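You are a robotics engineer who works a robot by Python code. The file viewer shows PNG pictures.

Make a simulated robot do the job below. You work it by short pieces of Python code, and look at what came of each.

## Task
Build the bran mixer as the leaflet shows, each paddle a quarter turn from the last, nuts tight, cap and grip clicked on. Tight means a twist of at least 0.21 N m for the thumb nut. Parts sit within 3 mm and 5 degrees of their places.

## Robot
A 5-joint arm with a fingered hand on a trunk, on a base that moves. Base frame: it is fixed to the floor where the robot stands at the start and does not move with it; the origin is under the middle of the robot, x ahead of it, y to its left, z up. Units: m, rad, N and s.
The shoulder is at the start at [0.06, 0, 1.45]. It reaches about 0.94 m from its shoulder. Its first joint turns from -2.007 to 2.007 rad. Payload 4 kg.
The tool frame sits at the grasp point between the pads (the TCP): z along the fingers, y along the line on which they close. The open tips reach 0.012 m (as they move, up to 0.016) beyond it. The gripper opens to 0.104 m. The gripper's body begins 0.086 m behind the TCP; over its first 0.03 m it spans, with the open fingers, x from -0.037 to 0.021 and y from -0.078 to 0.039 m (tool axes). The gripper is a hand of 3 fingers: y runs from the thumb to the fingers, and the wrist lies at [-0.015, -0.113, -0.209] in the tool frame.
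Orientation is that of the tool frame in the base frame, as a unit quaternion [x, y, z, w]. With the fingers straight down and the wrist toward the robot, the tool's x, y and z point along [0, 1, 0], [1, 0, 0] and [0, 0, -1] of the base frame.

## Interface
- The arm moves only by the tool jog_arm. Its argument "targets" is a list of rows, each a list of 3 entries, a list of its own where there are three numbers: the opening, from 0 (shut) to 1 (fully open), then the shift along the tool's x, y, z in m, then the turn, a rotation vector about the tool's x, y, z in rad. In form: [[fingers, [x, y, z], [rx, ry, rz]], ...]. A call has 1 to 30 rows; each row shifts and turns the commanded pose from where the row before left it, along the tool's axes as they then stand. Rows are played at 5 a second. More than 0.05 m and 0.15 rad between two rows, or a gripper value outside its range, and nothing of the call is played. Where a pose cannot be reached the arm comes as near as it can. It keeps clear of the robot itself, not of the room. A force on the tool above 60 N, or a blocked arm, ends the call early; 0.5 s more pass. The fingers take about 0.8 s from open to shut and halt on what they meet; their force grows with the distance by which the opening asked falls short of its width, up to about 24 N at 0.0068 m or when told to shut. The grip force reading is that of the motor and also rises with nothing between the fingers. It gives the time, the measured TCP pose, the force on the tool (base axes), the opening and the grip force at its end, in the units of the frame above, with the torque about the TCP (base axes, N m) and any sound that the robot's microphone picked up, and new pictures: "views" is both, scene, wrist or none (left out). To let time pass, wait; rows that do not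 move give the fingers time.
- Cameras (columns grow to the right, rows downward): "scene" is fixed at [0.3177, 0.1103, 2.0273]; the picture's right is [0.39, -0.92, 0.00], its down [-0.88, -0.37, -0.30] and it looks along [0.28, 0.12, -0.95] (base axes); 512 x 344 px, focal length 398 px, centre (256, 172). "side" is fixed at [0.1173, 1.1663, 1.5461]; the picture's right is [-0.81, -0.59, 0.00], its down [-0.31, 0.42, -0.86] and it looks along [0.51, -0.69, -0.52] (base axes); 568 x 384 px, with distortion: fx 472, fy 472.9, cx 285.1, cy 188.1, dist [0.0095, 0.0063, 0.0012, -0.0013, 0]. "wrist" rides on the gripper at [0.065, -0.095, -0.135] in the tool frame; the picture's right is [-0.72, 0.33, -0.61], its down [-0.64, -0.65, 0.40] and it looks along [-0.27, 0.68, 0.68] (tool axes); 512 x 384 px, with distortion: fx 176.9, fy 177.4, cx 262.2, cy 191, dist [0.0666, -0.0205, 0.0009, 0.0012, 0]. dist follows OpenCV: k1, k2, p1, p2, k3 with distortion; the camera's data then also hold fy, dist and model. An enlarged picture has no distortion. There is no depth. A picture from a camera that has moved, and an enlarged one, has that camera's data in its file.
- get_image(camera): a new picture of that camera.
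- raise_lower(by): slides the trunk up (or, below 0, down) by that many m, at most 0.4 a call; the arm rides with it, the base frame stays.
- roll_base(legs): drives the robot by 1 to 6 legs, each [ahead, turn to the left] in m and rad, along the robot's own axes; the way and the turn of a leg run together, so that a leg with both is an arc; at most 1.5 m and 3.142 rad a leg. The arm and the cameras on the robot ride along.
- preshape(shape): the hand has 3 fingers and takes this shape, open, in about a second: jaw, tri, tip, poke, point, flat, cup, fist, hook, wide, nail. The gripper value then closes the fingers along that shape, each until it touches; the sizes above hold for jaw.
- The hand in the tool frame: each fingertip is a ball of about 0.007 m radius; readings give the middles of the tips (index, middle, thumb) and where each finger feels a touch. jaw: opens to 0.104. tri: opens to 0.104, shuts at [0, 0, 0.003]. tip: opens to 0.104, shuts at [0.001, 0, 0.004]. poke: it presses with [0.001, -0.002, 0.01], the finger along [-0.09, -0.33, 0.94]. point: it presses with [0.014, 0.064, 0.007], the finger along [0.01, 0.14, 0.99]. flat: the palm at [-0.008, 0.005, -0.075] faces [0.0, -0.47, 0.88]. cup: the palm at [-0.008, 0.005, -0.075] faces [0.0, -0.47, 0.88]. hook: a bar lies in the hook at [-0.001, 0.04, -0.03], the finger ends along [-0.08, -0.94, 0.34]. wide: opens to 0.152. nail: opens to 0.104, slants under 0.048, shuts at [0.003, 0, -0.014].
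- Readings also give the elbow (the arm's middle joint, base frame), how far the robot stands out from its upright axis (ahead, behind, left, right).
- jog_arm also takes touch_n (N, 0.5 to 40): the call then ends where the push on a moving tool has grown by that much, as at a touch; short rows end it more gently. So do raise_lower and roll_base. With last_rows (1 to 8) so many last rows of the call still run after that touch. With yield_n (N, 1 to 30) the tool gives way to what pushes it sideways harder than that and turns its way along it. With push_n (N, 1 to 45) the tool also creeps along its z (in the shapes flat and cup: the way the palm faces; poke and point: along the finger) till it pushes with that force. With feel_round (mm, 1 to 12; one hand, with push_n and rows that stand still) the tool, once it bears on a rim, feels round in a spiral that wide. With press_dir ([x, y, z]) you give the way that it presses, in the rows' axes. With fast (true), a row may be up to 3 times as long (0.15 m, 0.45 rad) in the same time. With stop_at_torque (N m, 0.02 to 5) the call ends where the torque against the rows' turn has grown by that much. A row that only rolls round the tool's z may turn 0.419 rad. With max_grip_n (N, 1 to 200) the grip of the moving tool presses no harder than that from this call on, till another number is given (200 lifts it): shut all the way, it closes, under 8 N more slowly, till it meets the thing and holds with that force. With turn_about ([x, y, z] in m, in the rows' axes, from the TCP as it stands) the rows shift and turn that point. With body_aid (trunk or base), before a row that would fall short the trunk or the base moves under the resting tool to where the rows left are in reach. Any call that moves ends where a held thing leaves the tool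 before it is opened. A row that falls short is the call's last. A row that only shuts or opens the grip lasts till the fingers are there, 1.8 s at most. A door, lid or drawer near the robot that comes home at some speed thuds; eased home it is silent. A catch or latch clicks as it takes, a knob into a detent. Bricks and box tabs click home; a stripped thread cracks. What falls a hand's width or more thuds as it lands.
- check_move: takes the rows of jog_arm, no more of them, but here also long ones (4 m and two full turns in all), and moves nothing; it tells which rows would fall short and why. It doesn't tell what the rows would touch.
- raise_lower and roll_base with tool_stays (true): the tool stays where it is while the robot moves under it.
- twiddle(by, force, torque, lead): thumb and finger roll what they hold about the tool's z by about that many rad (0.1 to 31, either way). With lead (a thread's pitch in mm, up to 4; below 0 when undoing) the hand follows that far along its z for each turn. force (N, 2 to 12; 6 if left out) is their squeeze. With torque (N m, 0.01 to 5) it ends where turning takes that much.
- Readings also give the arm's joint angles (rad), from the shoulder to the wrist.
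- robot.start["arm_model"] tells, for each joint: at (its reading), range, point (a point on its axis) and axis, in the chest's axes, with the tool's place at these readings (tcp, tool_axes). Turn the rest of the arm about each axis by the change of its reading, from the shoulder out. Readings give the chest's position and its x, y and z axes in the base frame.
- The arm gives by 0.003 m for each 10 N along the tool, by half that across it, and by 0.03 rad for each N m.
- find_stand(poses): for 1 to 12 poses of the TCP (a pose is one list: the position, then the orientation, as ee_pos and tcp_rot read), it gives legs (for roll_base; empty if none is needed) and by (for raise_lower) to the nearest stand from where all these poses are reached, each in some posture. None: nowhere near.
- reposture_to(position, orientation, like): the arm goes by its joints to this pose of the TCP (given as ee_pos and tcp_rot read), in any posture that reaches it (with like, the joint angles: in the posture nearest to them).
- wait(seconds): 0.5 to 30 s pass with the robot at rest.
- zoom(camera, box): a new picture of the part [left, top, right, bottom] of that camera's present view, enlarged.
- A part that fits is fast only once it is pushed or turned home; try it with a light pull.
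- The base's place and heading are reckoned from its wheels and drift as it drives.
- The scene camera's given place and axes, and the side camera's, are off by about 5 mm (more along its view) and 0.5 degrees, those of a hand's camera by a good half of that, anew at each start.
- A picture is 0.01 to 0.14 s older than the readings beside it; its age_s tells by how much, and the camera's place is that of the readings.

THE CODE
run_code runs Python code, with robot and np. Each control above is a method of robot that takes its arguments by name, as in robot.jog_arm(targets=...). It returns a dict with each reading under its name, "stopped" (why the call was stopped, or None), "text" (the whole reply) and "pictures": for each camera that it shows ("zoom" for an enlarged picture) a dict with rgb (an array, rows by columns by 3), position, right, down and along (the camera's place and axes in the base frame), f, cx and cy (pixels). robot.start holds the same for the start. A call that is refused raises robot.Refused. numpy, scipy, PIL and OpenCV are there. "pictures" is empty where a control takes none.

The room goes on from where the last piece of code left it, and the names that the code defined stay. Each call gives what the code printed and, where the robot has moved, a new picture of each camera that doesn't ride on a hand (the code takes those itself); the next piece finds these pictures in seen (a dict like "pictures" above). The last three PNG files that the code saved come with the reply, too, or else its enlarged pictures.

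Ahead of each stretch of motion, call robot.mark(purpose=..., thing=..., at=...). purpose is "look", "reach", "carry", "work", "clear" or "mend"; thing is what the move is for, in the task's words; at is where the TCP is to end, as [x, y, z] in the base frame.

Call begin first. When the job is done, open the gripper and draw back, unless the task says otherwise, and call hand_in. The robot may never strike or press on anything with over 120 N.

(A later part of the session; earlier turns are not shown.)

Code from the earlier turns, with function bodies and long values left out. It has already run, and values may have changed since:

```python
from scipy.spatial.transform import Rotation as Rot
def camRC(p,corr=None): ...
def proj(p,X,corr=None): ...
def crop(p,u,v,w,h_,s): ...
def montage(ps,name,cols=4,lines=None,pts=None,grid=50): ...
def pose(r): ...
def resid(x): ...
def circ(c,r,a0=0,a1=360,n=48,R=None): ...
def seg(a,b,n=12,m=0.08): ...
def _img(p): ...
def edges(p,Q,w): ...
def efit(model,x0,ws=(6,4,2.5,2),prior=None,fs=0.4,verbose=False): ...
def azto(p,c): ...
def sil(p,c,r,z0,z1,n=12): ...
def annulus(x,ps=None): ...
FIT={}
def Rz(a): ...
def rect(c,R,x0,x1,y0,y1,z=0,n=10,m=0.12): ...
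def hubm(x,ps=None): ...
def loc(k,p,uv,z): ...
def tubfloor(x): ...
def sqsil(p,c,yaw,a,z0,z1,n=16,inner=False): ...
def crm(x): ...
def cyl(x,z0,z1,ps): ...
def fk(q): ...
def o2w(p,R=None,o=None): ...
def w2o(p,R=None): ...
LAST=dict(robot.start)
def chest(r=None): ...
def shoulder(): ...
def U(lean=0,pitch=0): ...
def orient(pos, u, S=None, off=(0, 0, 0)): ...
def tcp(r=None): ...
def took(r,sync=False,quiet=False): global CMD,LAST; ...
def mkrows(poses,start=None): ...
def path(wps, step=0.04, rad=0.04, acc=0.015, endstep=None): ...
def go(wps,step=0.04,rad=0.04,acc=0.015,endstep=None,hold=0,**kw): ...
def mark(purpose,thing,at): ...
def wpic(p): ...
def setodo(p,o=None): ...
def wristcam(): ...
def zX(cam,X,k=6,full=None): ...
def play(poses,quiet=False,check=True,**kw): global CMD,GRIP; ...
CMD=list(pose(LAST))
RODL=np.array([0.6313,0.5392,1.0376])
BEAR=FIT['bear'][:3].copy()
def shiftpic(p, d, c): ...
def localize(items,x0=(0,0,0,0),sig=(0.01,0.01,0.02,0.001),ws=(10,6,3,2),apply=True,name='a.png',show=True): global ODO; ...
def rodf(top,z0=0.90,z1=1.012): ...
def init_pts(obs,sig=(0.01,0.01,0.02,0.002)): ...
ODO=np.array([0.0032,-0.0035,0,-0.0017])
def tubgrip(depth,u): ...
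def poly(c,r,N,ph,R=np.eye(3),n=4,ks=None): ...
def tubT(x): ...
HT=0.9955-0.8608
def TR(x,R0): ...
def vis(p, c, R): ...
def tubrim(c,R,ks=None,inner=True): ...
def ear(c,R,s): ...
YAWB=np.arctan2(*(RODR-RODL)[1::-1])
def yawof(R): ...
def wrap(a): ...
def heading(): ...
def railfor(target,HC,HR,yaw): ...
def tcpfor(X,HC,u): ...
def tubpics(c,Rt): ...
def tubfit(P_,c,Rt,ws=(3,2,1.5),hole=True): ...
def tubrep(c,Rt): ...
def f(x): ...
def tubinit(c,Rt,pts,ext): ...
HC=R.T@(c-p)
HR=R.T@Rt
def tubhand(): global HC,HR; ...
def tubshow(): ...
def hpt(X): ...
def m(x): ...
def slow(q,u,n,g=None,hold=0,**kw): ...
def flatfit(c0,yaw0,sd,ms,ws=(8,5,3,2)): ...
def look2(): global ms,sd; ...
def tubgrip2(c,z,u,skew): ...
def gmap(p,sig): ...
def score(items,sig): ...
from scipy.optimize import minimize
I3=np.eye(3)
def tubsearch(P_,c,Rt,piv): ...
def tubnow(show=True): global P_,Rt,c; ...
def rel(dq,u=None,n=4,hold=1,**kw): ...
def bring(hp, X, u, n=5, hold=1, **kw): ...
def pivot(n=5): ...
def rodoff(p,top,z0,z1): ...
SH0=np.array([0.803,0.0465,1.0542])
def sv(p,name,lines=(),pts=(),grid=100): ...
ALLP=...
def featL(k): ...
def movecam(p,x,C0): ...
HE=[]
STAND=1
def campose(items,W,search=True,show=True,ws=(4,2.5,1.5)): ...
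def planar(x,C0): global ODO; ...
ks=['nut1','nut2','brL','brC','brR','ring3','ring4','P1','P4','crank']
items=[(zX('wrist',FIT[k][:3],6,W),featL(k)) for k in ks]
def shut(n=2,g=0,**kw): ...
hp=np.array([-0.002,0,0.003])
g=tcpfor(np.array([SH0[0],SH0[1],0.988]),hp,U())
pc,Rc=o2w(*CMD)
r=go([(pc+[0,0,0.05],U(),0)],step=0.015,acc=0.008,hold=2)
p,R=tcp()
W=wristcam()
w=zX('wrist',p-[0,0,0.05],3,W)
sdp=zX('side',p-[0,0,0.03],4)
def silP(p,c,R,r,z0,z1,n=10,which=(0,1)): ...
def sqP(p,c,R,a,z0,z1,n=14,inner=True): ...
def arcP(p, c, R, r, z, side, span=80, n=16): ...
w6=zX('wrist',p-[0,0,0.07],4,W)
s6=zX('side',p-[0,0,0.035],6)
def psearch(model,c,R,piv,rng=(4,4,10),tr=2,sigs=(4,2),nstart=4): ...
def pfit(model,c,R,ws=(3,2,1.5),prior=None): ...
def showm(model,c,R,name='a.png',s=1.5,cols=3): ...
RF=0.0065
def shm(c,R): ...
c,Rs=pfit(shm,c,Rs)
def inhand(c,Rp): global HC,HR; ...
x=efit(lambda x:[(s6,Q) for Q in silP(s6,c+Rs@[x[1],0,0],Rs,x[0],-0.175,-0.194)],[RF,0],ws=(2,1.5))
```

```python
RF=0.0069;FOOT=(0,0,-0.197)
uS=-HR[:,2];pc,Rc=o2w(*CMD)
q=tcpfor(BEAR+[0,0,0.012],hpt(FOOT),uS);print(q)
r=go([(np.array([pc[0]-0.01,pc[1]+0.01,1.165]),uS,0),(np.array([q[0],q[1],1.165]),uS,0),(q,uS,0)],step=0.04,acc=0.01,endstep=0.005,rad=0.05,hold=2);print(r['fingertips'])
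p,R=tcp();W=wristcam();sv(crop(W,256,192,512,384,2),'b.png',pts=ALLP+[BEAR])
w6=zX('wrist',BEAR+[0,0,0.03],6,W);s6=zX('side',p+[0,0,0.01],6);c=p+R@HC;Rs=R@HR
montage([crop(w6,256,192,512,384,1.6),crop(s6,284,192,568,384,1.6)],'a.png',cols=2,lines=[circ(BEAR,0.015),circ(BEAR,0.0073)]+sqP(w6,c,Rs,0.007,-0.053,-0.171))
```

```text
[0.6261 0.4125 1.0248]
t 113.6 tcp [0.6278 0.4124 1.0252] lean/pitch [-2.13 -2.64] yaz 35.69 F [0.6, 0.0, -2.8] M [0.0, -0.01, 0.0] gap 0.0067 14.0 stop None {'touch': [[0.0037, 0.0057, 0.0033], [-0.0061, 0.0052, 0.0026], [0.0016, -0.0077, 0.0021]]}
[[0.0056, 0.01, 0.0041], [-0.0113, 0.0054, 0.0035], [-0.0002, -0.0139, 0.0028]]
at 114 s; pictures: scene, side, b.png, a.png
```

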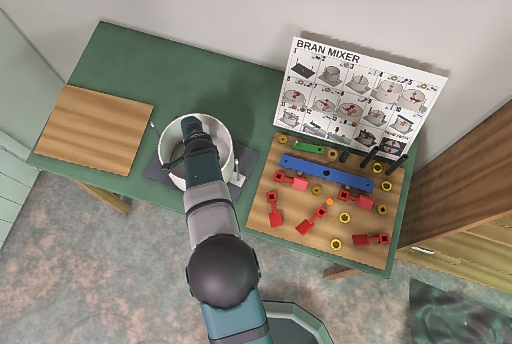

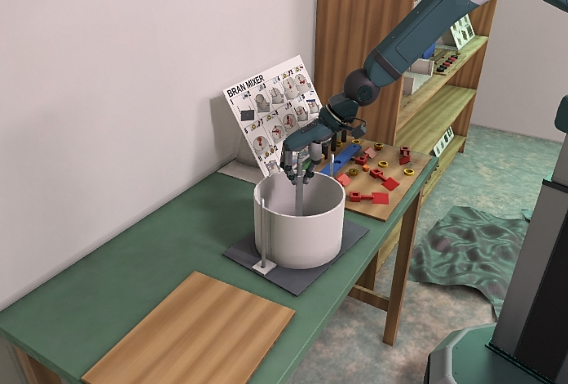

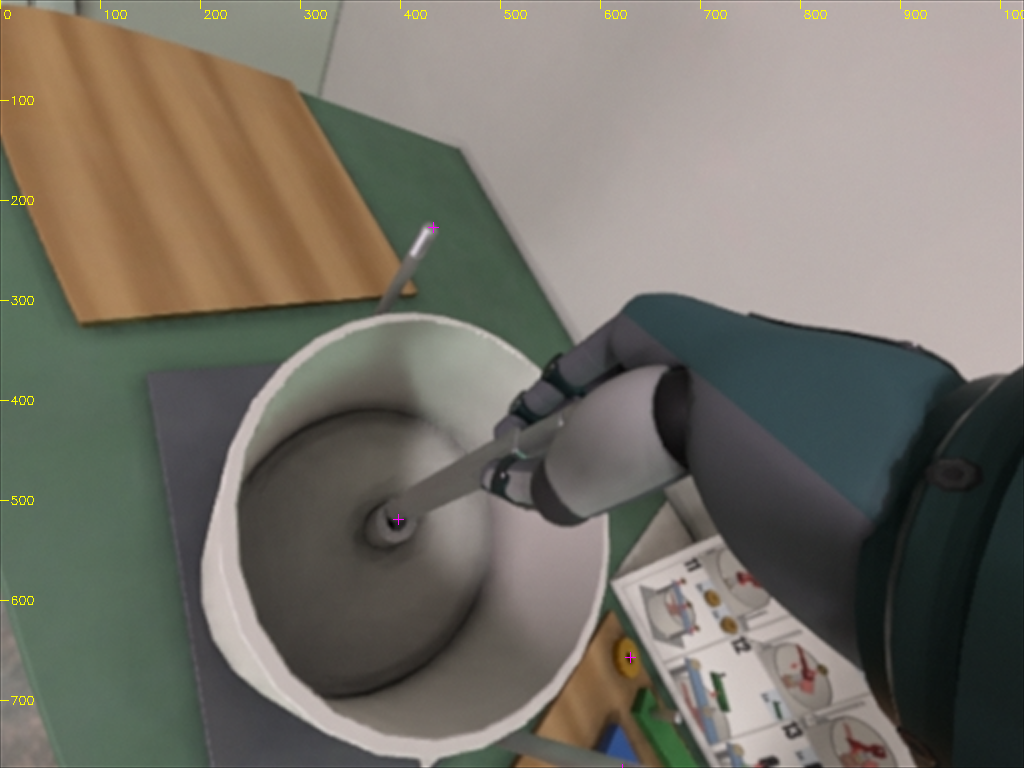

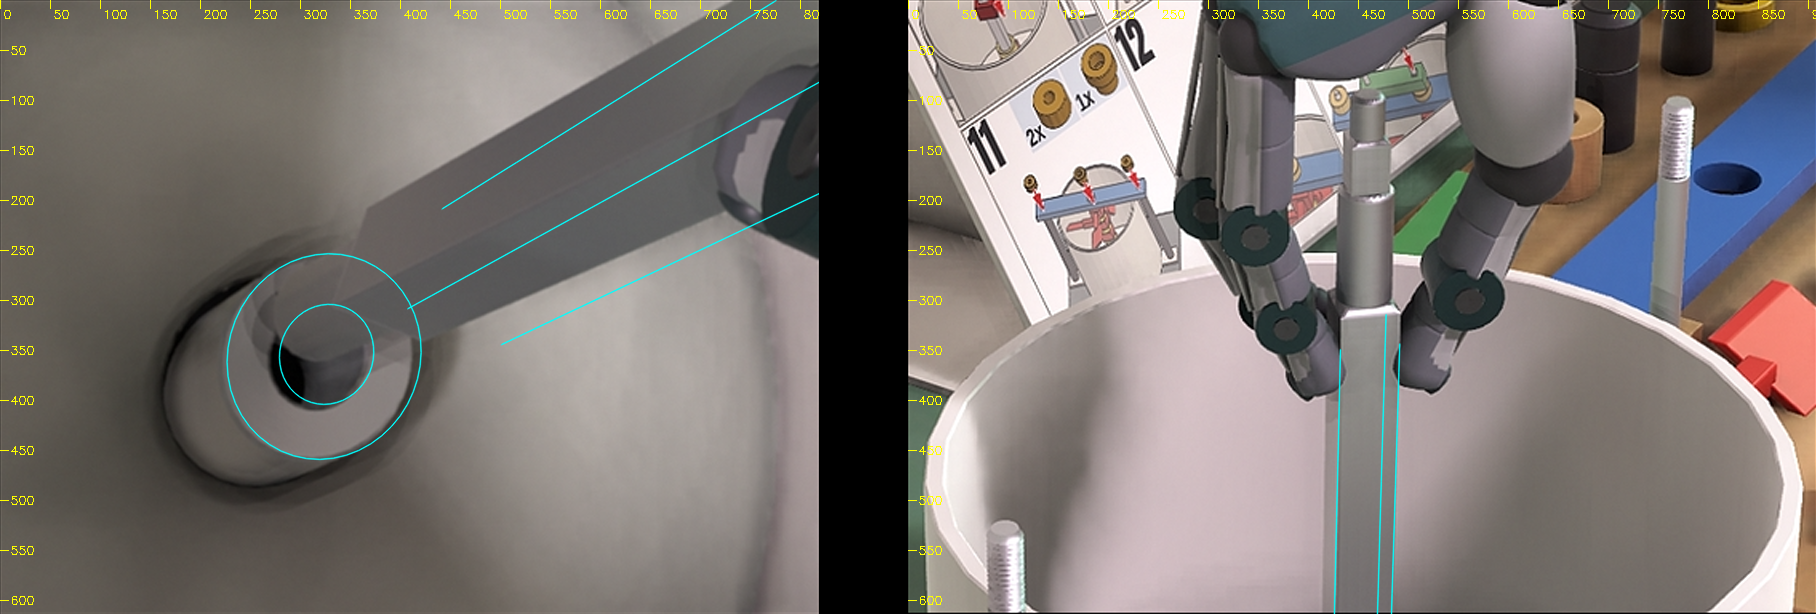

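```python
TUBC=np.array([0.6269,0.412,0.8588]);TUBR=Rz(YAWB+np.radians(-0.56))
def mixitems(W,bear=True,extra=()):
    it=[];R,C=camRC(W)
    def inview(X,m=8):
        Y=(X-C)@R
        if Y[2]<0.03:return False
        u,v=proj(W,X);return m<u<512-m and m<v<384-m
    if inview(RODL):it.append((zX('wrist',RODL-[0,0,0.02],6,W),lambda q:silP(q,RODL,I3,0.004,-0.05,-0.023,12)+silP(q,RODL,I3,0.004,-0.018,-0.003,6)+[arcP(q,RODL,I3,0.003,0,-1)]))
    t=TUBC+[0,0,HT];R_=tcp()[1];a0=np.degrees(np.arctan2(R_[1,1],R_[0,1])-yawof(TUBR))
    for da in(50,110,170,-130):
        k0=int(round((a0+da)/11.25));ks=[k%32 for k in range(k0-2,k0+2)];X=t+TUBR@[0.1*np.cos(np.radians(k0*11.25)),0.1*np.sin(np.radians(k0*11.25)),0]
        if inview(X,15):it.append((zX('wrist',X,4,W),poly(t,0.1026,32,0,TUBR,4,ks)+poly(t,0.0986,32,0,TUBR,4,ks)))
    if bear:it.append((zX('wrist',BEAR,6,W),lambda q:[arcP(q,BEAR,I3,0.015,0,1,100),arcP(q,BEAR,I3,0.0073,0,1,80)]))
    for k in extra:
        if inview(FIT[k][:3]):it.append((zX('wrist',FIT[k][:3],6,W),featL(k)))
    return it
it=mixitems(W,extra=['nut1']);x=campose(it,W,search=2);C0=camRC(W)[1];XW=(x,C0)
def fixw(p): 
    q=movecam(p,*XW);q.pop('raw',None);return q
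w6=fixw(zX('wrist',BEAR+[0,0,0.05],5,W))
def shm(c,R):
    return [(s6,Q) for Q in sqP(s6,c,R,0.007,-0.078,-0.115,16,False)+silP(s6,c,R,0.004,-0.002,-0.009,5)+silP(s6,c,R,0.006,-0.026,-0.05)+[arcP(s6,c,R,0.0035,0,-1)]+sqP(s6,c,R,0.0045,-0.012,-0.022,5,False)]+\
           [(w6,Q) for Q in sqP(w6,c,R,0.007,-0.095,-0.169,20)+silP(w6,c,R,RF,-0.185,-0.195,4)+[arcP(w6,c,R,RF-0.0003,-0.197,1,70)]]
c,Rs=psearch(shm,c,Rs,p,rng=(3,3,20));c,Rs=pfit(shm,c,Rs);showm(shm,c,Rs,'b.png',s=1.6);inhand(c,Rs);print('foot-bearing',(c+Rs@FOOT-BEAR)*1000)
```

```text
med res px 0.43 inl 0.6
camera shift mm [ 1.1416 -0.0968  0.1949] rot deg [-0.0253 -0.0763 -0.036 ]
med res px 0.24 inl 0.81
c [0.6296 0.4105 1.0912] up [ 0.0328 -0.03    0.999 ] yaw 48.13 | in hand [-0.0002  0.0034 -0.0659] lean/pitch [ 0.37 -3.16] yaw 12.44
foot-bearing [-3.2456  5.1926 13.4913]
at 114 s; pictures: a.png, b.png
```

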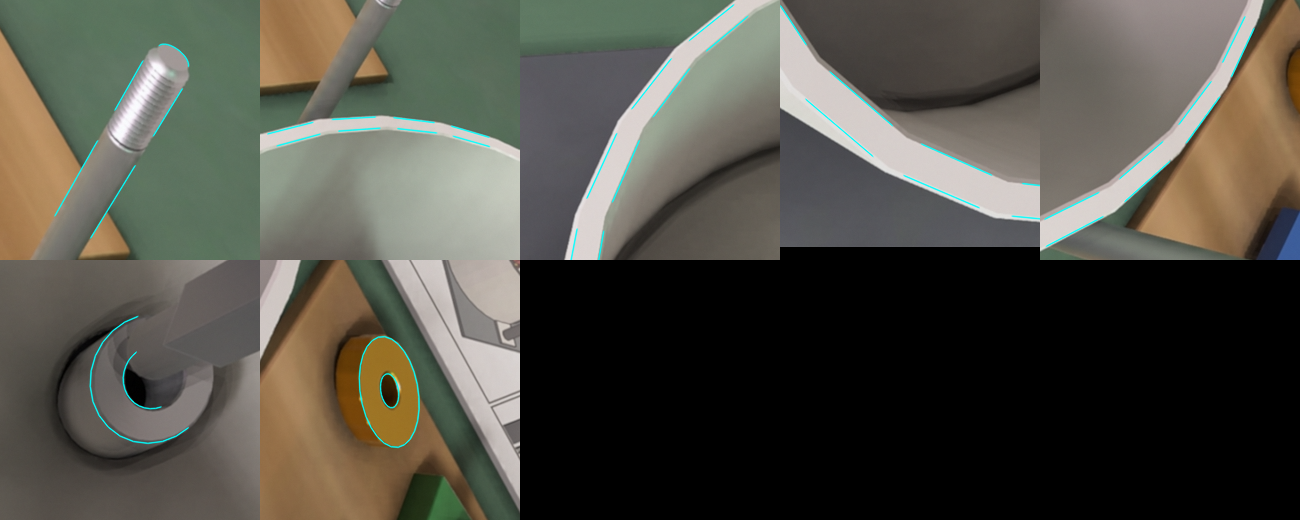

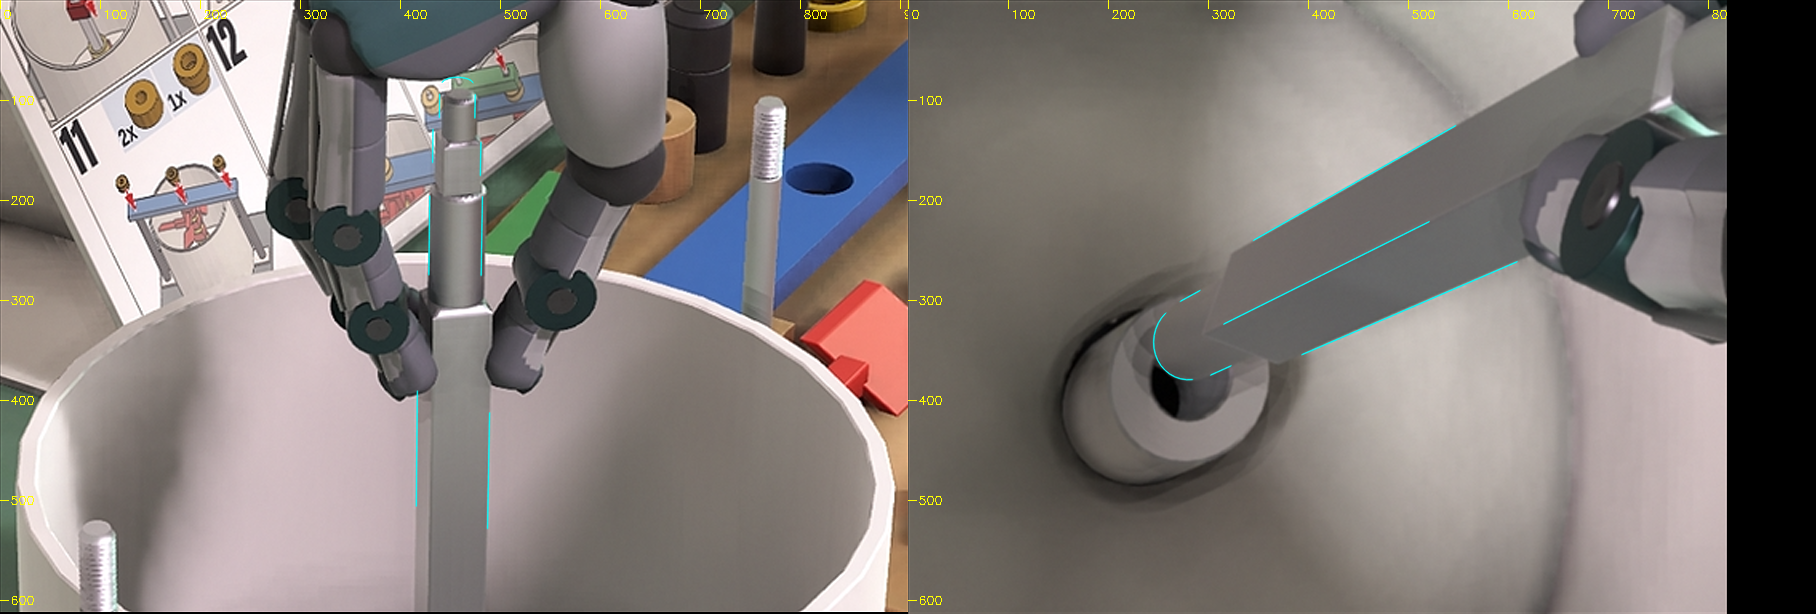

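```python
c=c-Rs[:,2]*0.0033
c,Rs=pfit(shm,c,Rs,ws=(4,3,2,1.5));showm(shm,c,Rs,'b.png',s=1.6);inhand(c,Rs);print('foot-bearing',(c+Rs@FOOT-BEAR)*1000,proj(s6,c)*1.6)
```

```text
med res px 0.15 inl 0.84
c [0.6287 0.4107 1.0887] up [ 0.0236 -0.0295  0.9993] yaw 48.12 | in hand [ 0.0004  0.0026 -0.0635] lean/pitch [ 0.04 -2.75] yaw 12.43
foot-bearing [-2.3698  5.2646 10.9872] [460.2698  94.8228]
at 114 s; pictures: b.png
```

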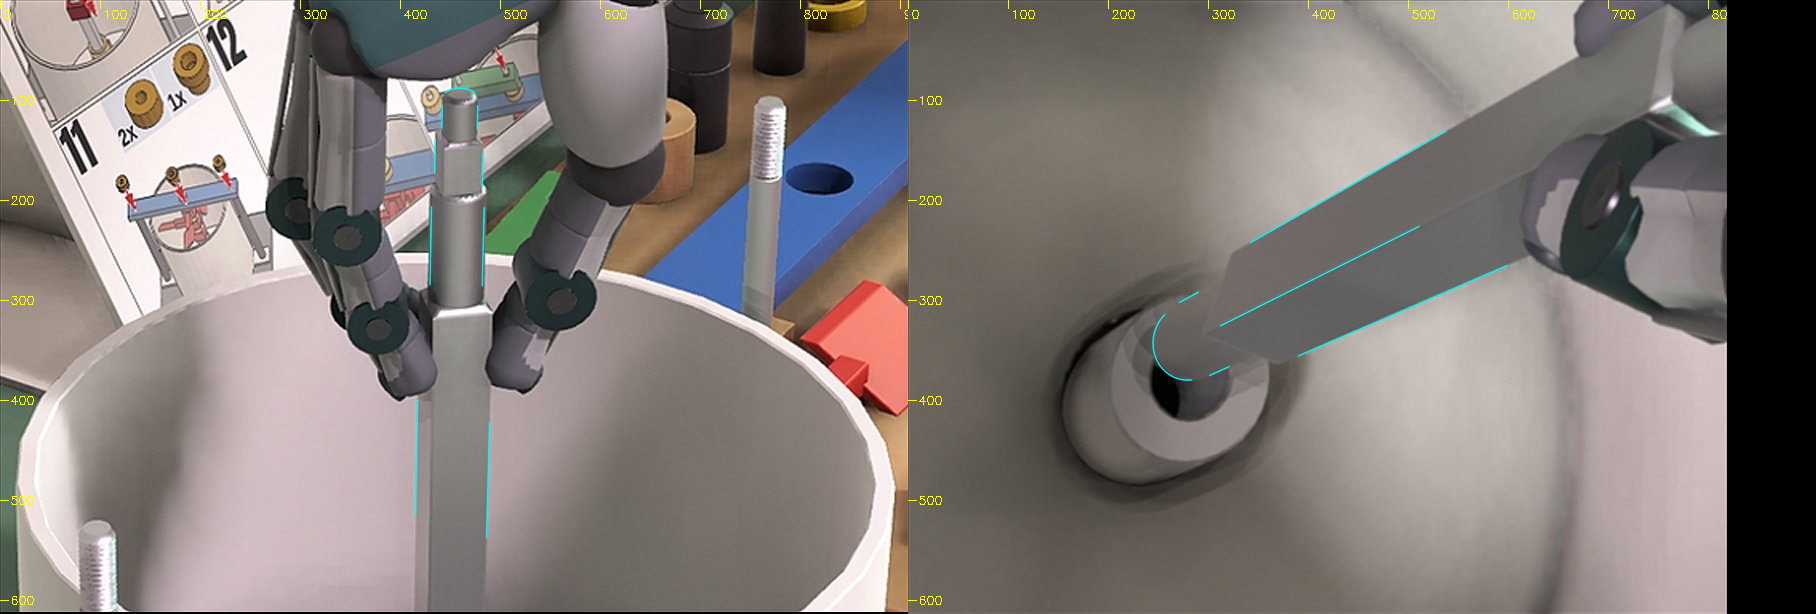

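```python
def wfix(bear=True,extra=(),show=False,items=None):
    global W,XW
    W=wristcam();it=mixitems(W,bear,extra) if items is None else items(W);x=campose(it,W,search=2,show=show);XW=(x,camRC(W)[1]);return x
def shaftnow():
    global w6,s6,c,Rs
    p,R=tcp();wfix(extra=['nut1']);w6=fixw(zX('wrist',BEAR+[0,0,0.045],5,W));s6=zX('side',p+[0,0,0.01],6);c=p+R@HC;Rs=R@HR
    c,Rs=psearch(shm,c,Rs,p,rng=(1.5,1.5,3),tr=0.7,nstart=2);c,Rs=pfit(shm,c,Rs);showm(shm,c,Rs,'b.png',s=1.6);inhand(c,Rs);print('foot-bearing',(c+Rs@FOOT-BEAR)*1000)
r=bring(hpt(FOOT),BEAR+[0,0,0.003],U(0,-2.75),n=5,hold=2);shaftnow()
```

```text
t 115.1 tcp [0.6259 0.4114 1.0158] lean/pitch [-0.12 -2.36] yaz 38.3 F [0.8, 0.1, -2.2] M [-0.03, -0.01, 0.0] gap 0.0072 14.1 stop None {'touch': [[0.0071, 0.0052, 0.0044], [-0.0068, 0.0031, 0.0015], [0.0011, -0.0072, 0.003]]}
med res px 0.4 inl 0.62
camera shift mm [ 0.0057 -0.8972 -0.1666] rot deg [ 0.1082 -0.1548 -0.0215]
med res px 0.12 inl 0.84
c [0.6253 0.4098 1.0797] up [ 0.0021 -0.0103  0.9999] yaw 55.98 | in hand [-0.0008  0.0012 -0.0639] lean/pitch [ 0.41 -2.09] yaw 17.68
foot-bearing [-1.5191  0.5925  1.8878]
at 115 s; pictures: scene, side, b.png
```

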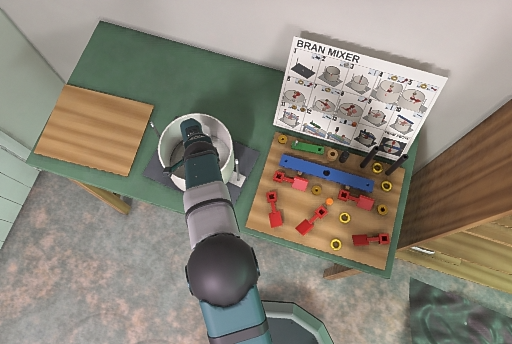

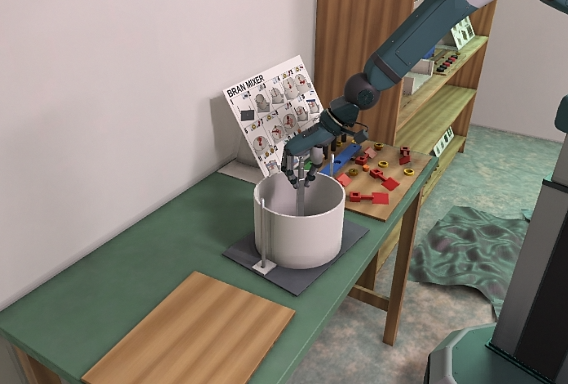

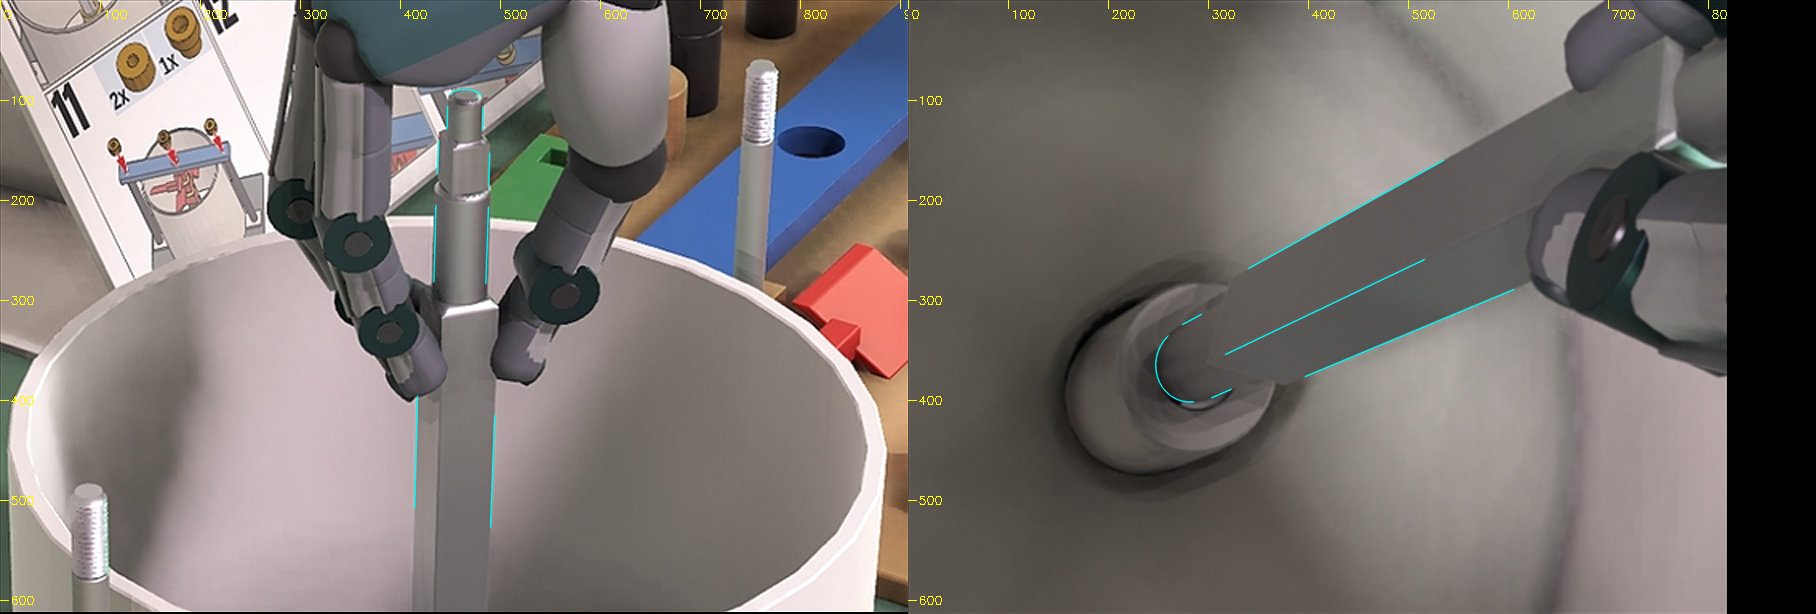

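```python
r=rel([0.0015,-0.0006,-0.0005],n=2,hold=1)
pc,Rc=o2w(*CMD)
r=go([(pc+[0,0,-0.012],None,0)],step=0.002,acc=0.002,touch_n=1.8);print(r['stopped']);shaftnow()
```

```text
t 115.8 tcp [0.6264 0.4105 1.0163] lean/pitch [-0.07 -2.51] yaz 38.3 F [0.4, 0.1, -2.7] M [0.02, -0.03, 0.01] gap 0.0064 14.3 stop None {'touch': [[0.006, 0.0058, 0.0038], [-0.0048, 0.0035, 0.0029], [0.0009, -0.0077, 0.0032]]}
t 117.0 tcp [0.6277 0.4101 1.0152] lean/pitch [-0.17 -2.46] yaz 38.3 F [0.7, 0.7, -2.5] M [0.01, -0.02, -0.01] gap 0.007 14.4 stop stopped in row 4: the force on the tool changed by as much as was asked; the commanded pose now lies on the row's line, as far along as the tool got {'touch': [[0.0058, 0.0052, 0.0041], None, [0.0013, -0.0088, 0.0025]]}
stopped in row 4: the force on the tool changed by as much as was asked; the commanded pose now lies on the row's line, as far along as the tool got
med res px 0.37 inl 0.63
camera shift mm [0.6204 0.3011 0.9148] rot deg [-0.0296 -0.0667 -0.1032]
med res px 0.13 inl 0.79
c [0.6284 0.4097 1.079 ] up [ 0.0315 -0.0178  0.9993] yaw 59.41 | in hand [-0.0006  0.0031 -0.0637] lean/pitch [ 1.75 -3.24] yaw 21.11
foot-bearing [-4.151  1.952  1.273]
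at 117 s; pictures: scene, side, b.png
```

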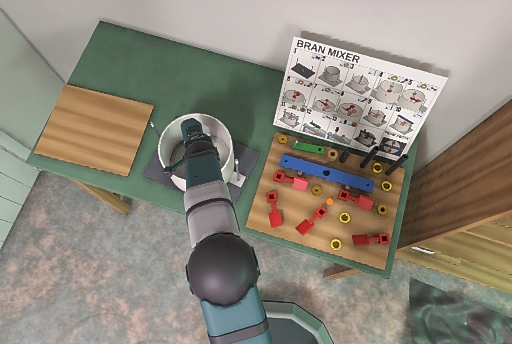

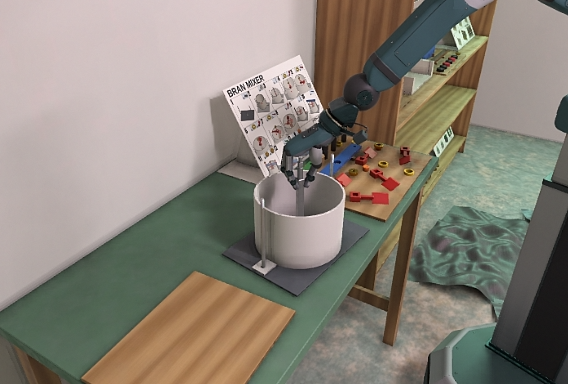

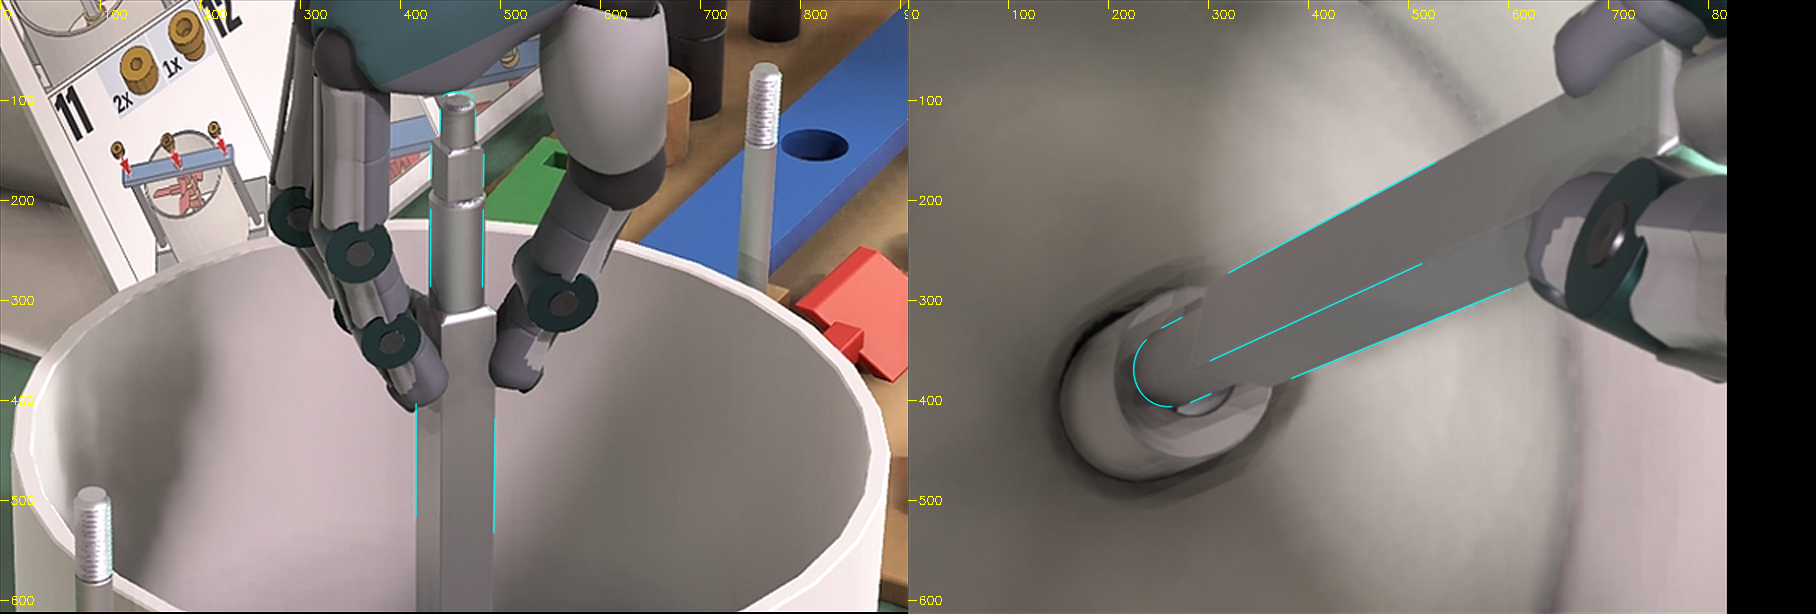

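```python
r=robot.wait(seconds=0.6);took(r);print(r['fingertips'],r['mean force']);shaftnow()
```

```text
t 117.7 tcp [0.6258 0.4101 1.0146] lean/pitch [-0.17 -2.46] yaz 38.3 F [0.4, 0.6, -2.4] M [0.02, 0.02, 0.0] gap 0.0075 14.7 stop None {'touch': [[0.0042, 0.006, 0.0038], [-0.0058, 0.0042, 0.0009], [0.0026, -0.0087, 0.003]]}
[[0.004, 0.009, 0.0032], [-0.0109, 0.0052, 0.0009], [0.0026, -0.0127, 0.0024]] [-0.15, -0.18, -1.47]
med res px 0.39 inl 0.62
camera shift mm [-0.3475  0.1358 -0.9768] rot deg [ 0.0586 -0.1128 -0.0533]
med res px 0.1 inl 0.88
c [0.6262 0.4082 1.0783] up [ 0.0128 -0.0205  0.9997] yaw 43.14 | in hand [-0.0015  0.0019 -0.0637] lean/pitch [ 1.2  -2.31] yaw 4.84
foot-bearing [-2.7166  1.0352  0.4653]
at 118 s; pictures: scene, side, b.png
```

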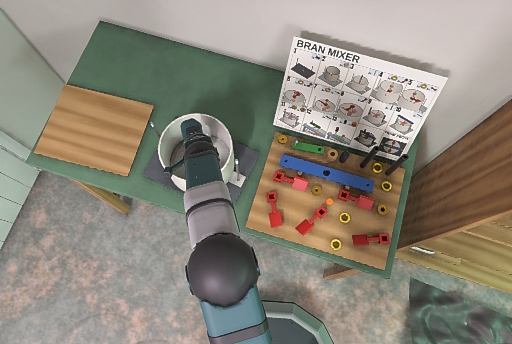

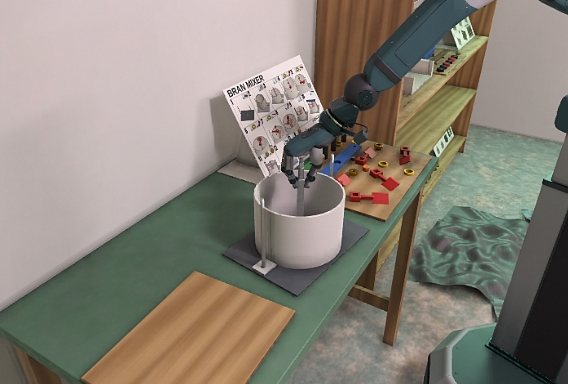

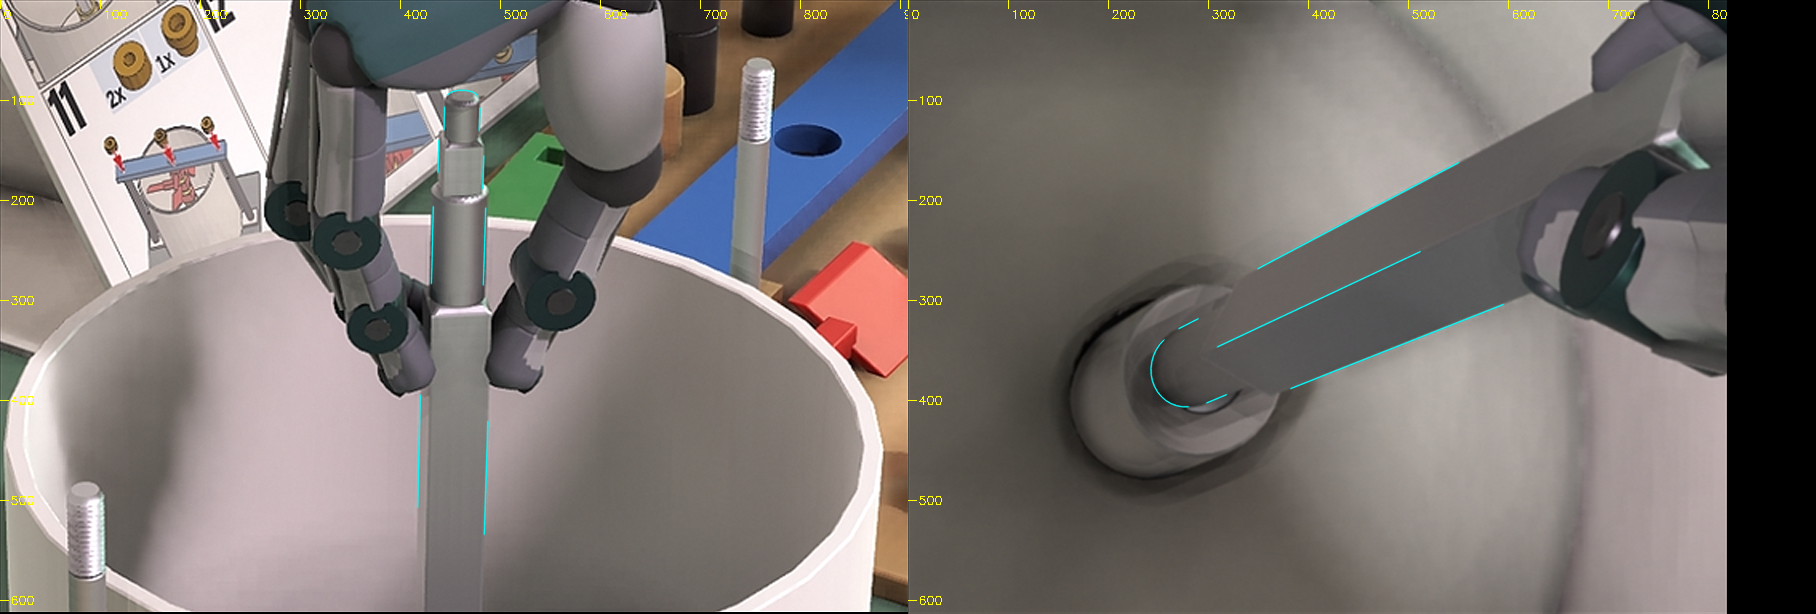

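```python
r=rel([0.0029,-0.0011,0.0003],n=3,hold=1);print(r['fingertips']);shaftnow()
```

```text
t 118.5 tcp [0.6298 0.4101 1.0153] lean/pitch [-0.02 -2.41] yaz 38.15 F [0.4, 1.0, -1.6] M [0.02, -0.01, -0.01] gap 0.0072 14.3 stop None {'touch': [[0.0028, 0.0061, 0.0042], [-0.006, 0.0048, 0.0023], [0.0011, -0.0074, 0.0034]]}
[[0.0047, 0.0101, 0.0042], [-0.0109, 0.0052, 0.0009], [0.0019, -0.0128, 0.0032]]
med res px 0.39 inl 0.61
camera shift mm [ 0.8073 -1.5861 -0.9137] rot deg [ 0.0369 -0.1095 -0.0498]
med res px 0.23 inl 0.78
c [0.629  0.4092 1.0802] up [-0.0062  0.0036  1.    ] yaw 44.83 | in hand [-0.0002  0.0016 -0.0649] lean/pitch [-0.41 -2.26] yaw 6.68
foot-bearing [ 3.8788 -2.7007  2.3348]
at 119 s; pictures: scene, side, b.png
```

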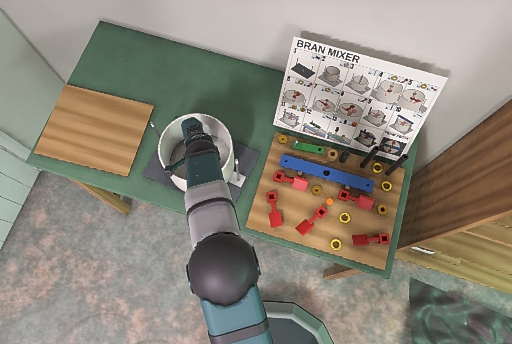

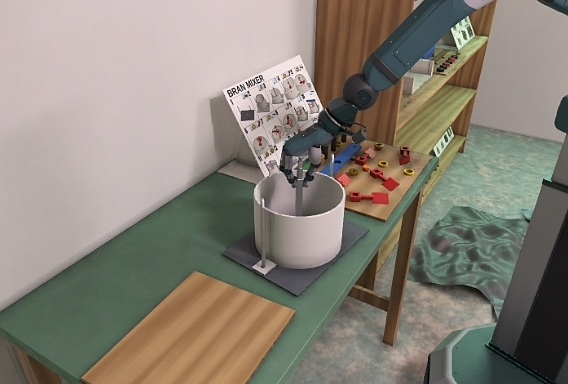

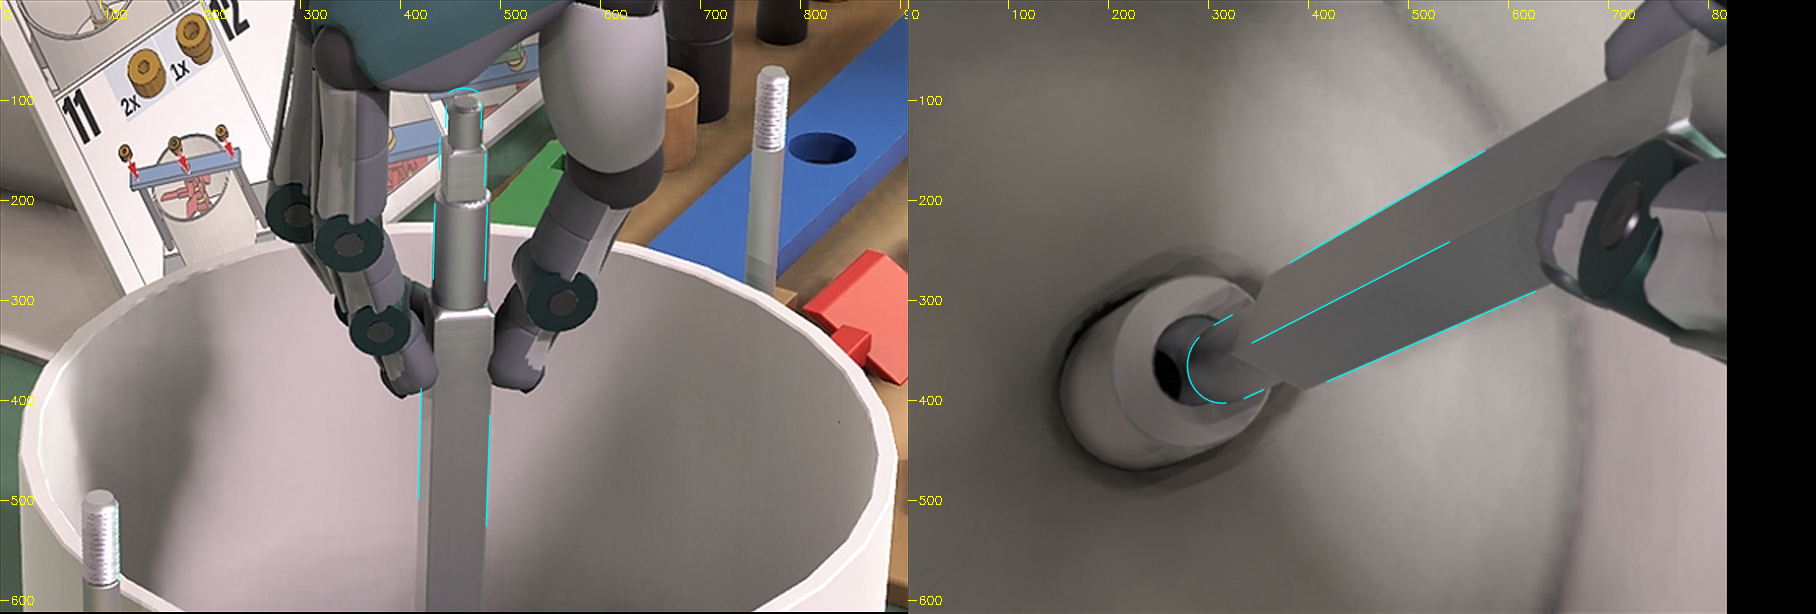

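```python
def toppin(s6,c,R):
    # height of the shaft from the top face's outline
    best=max(np.arange(-0.003,0.0031,0.0002),key=lambda d:score([(s6,np.concatenate([arcP(s6,c+R[:,2]*d,R,0.0033,0,-1,60),arcP(s6,c+R[:,2]*d,R,0.0033,0,1,60),arcP(s6,c+R[:,2]*d,R,0.0058,-0.023,1,50)]),1)],0.6))
    return c+R[:,2]*best
r=rel([-0.003,0.0022,-0.0008],n=5,hold=3);print(r['fingertips'],r['mean force']);shaftnow()
```

```text
t 120.2 tcp [0.6273 0.4116 1.0147] lean/pitch [-0.12 -2.62] yaz 38.25 F [-0.3, 0.8, -0.4] M [-0.05, -0.01, -0.02] gap 0.0074 13.7 stop None {'touch': [[0.003, 0.0047, 0.0043], [-0.0067, 0.0046, 0.0017], [0.0003, -0.0082, 0.003]]}
[[0.0042, 0.0089, 0.0041], [-0.0111, 0.0055, 0.0021], [-0.0011, -0.0129, 0.0027]] [0.03, -0.14, 0.44]
med res px 0.39 inl 0.62
camera shift mm [ 0.626   1.4159 -1.0172] rot deg [ 0.1154 -0.1318 -0.0633]
med res px 0.12 inl 0.84
c [0.6249 0.4105 1.0782] up [-0.0222  0.0089  0.9997] yaw 49.32 | in hand [ 0.0007  0.0004 -0.0635] lean/pitch [-1.31 -1.93] yaw 11.07
foot-bearing [ 2.9432 -2.4657  0.3809]
at 120 s; pictures: scene, side, b.png
```

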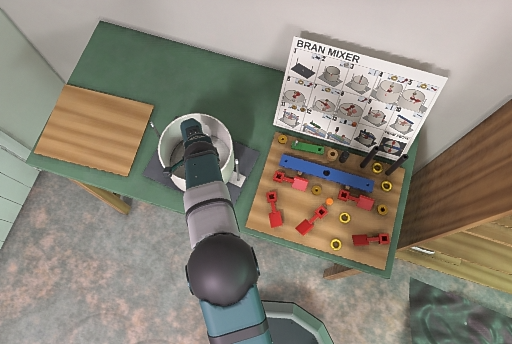

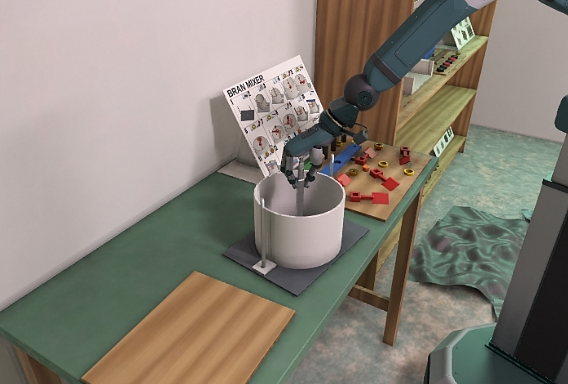

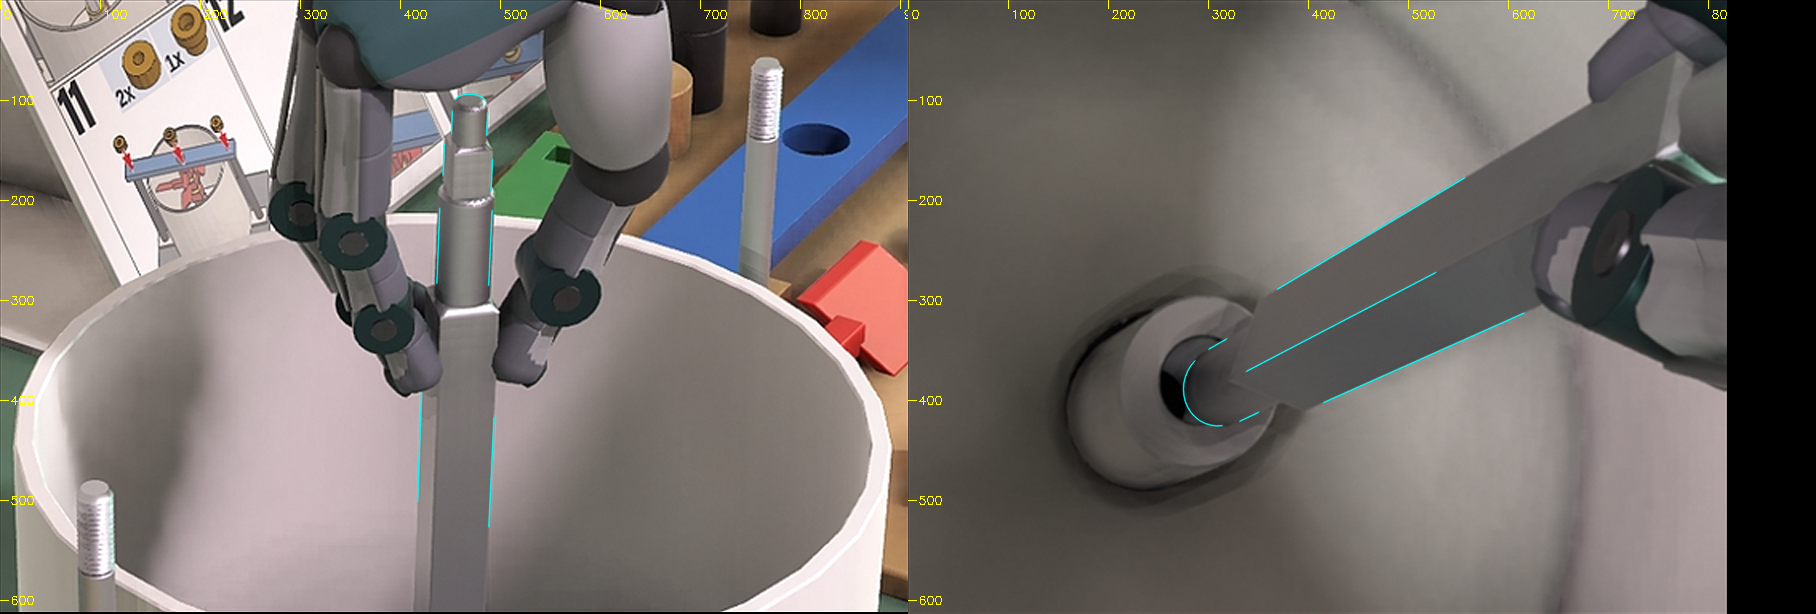

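```python
r=rel([0,0,0.0011],n=3,hold=5);print(r['fingertips'],r['mean force']);shaftnow()
```

```text
t 121.9 tcp [0.6263 0.4112 1.015 ] lean/pitch [-0.12 -2.62] yaz 38.25 F [0.4, 0.5, -2.0] M [0.02, 0.0, -0.02] gap 0.0073 13.8 stop None {'touch': [[0.0035, 0.0047, 0.0038], [-0.0078, 0.0046, 0.002], [-0.0001, -0.0081, 0.0037]]}
[[0.0042, 0.0089, 0.0041], [-0.0114, 0.006, 0.002], [-0.0011, -0.0129, 0.0027]] [-0.09, 0.24, -2.55]
med res px 0.41 inl 0.6
camera shift mm [ 1.1355 -1.6727  0.2784] rot deg [ 0.0162 -0.1057 -0.0836]
med res px 0.27 inl 0.78
c [0.6282 0.4099 1.0792] up [ 0.0155 -0.0034  0.9999] yaw 49.76 | in hand [-0.0021  0.0036 -0.0641] lean/pitch [ 0.58 -3.19] yaw 11.51
foot-bearing [-1.2232 -0.681   1.3173]
at 122 s; pictures: scene, side, b.png
```

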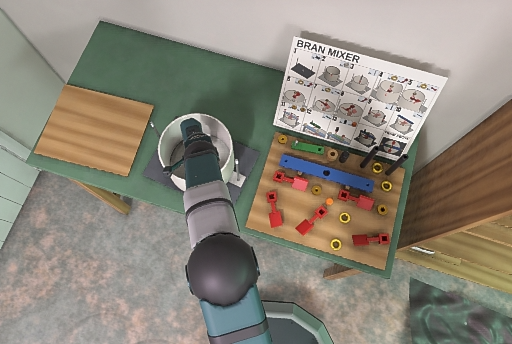

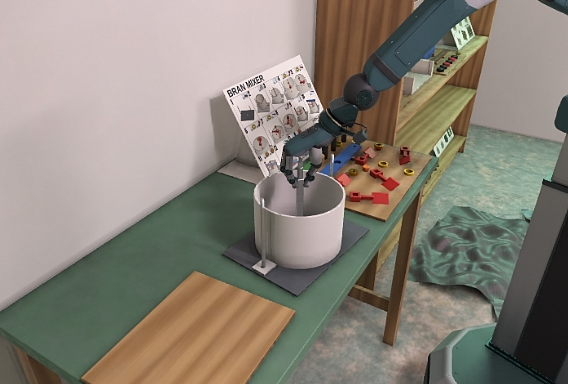

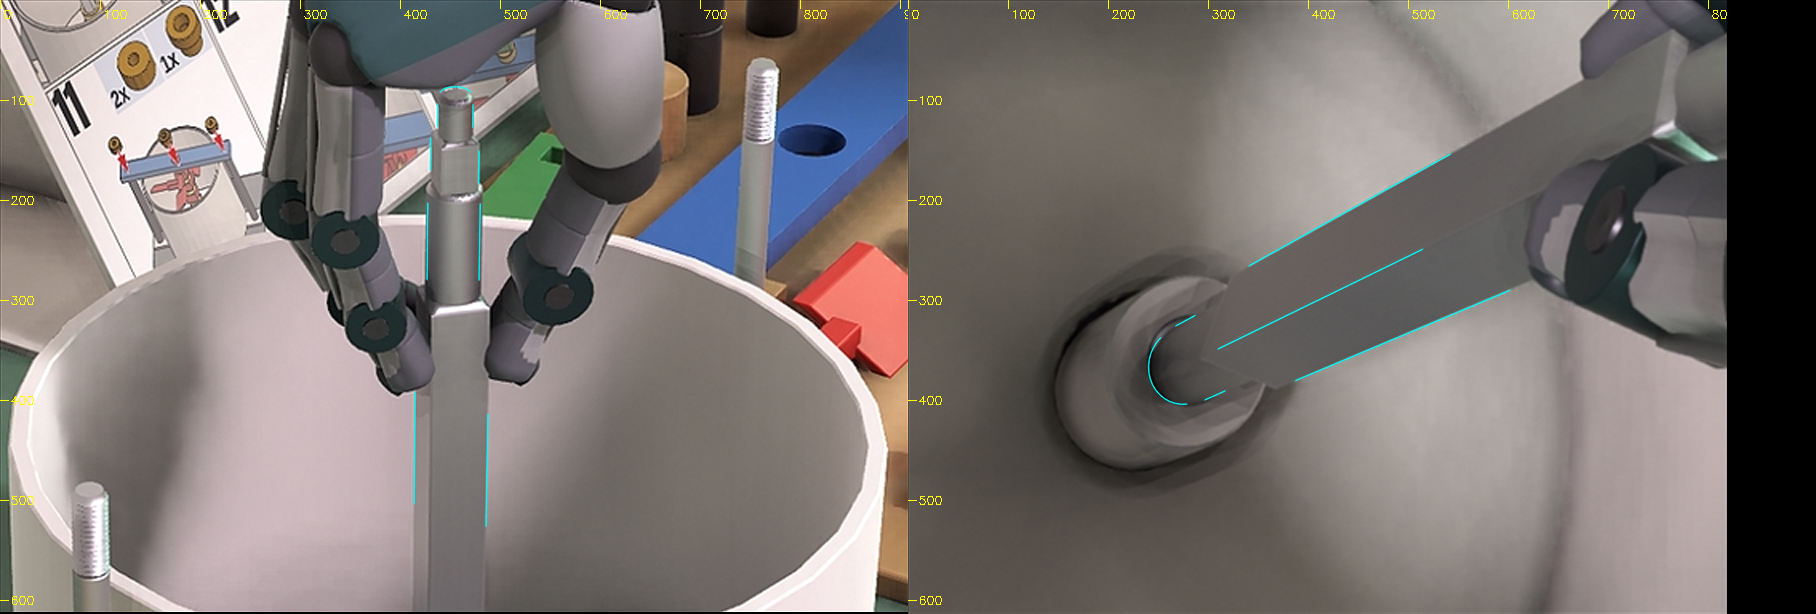

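```python
r=rel([0.0009,0.0005,-0.0028],n=3,hold=3);print(r['fingertips'],r['mean force']);shaftnow()
```

```text
t 123.4 tcp [0.6276 0.4128 1.0134] lean/pitch [-0.02 -2.41] yaz 38.41 F [-0.2, -0.8, -2.6] M [0.0, 0.0, 0.03] gap 0.0069 13.9 stop None {'touch': [[0.0039, 0.0053, 0.0037], [-0.0062, 0.0056, 0.0029], [-0.0013, -0.0074, 0.0034]]}
[[0.0046, 0.0086, 0.0037], [-0.0105, 0.0073, 0.0028], [-0.0026, -0.013, 0.0024]] [0.33, -0.14, -2.43]
med res px 0.35 inl 0.61
camera shift mm [0.5194 0.4405 0.2185] rot deg [ 0.06   -0.1928 -0.1956]
med res px 0.19 inl 0.81
c [0.63   0.4102 1.0759] up [ 0.0177 -0.0067  0.9998] yaw 63.95 | in hand [-0.0035  0.003  -0.0624] lean/pitch [ 0.92 -2.97] yaw 25.55
foot-bearing [ 0.1776  0.3367 -1.9106]
at 123 s; pictures: scene, side, b.png
```

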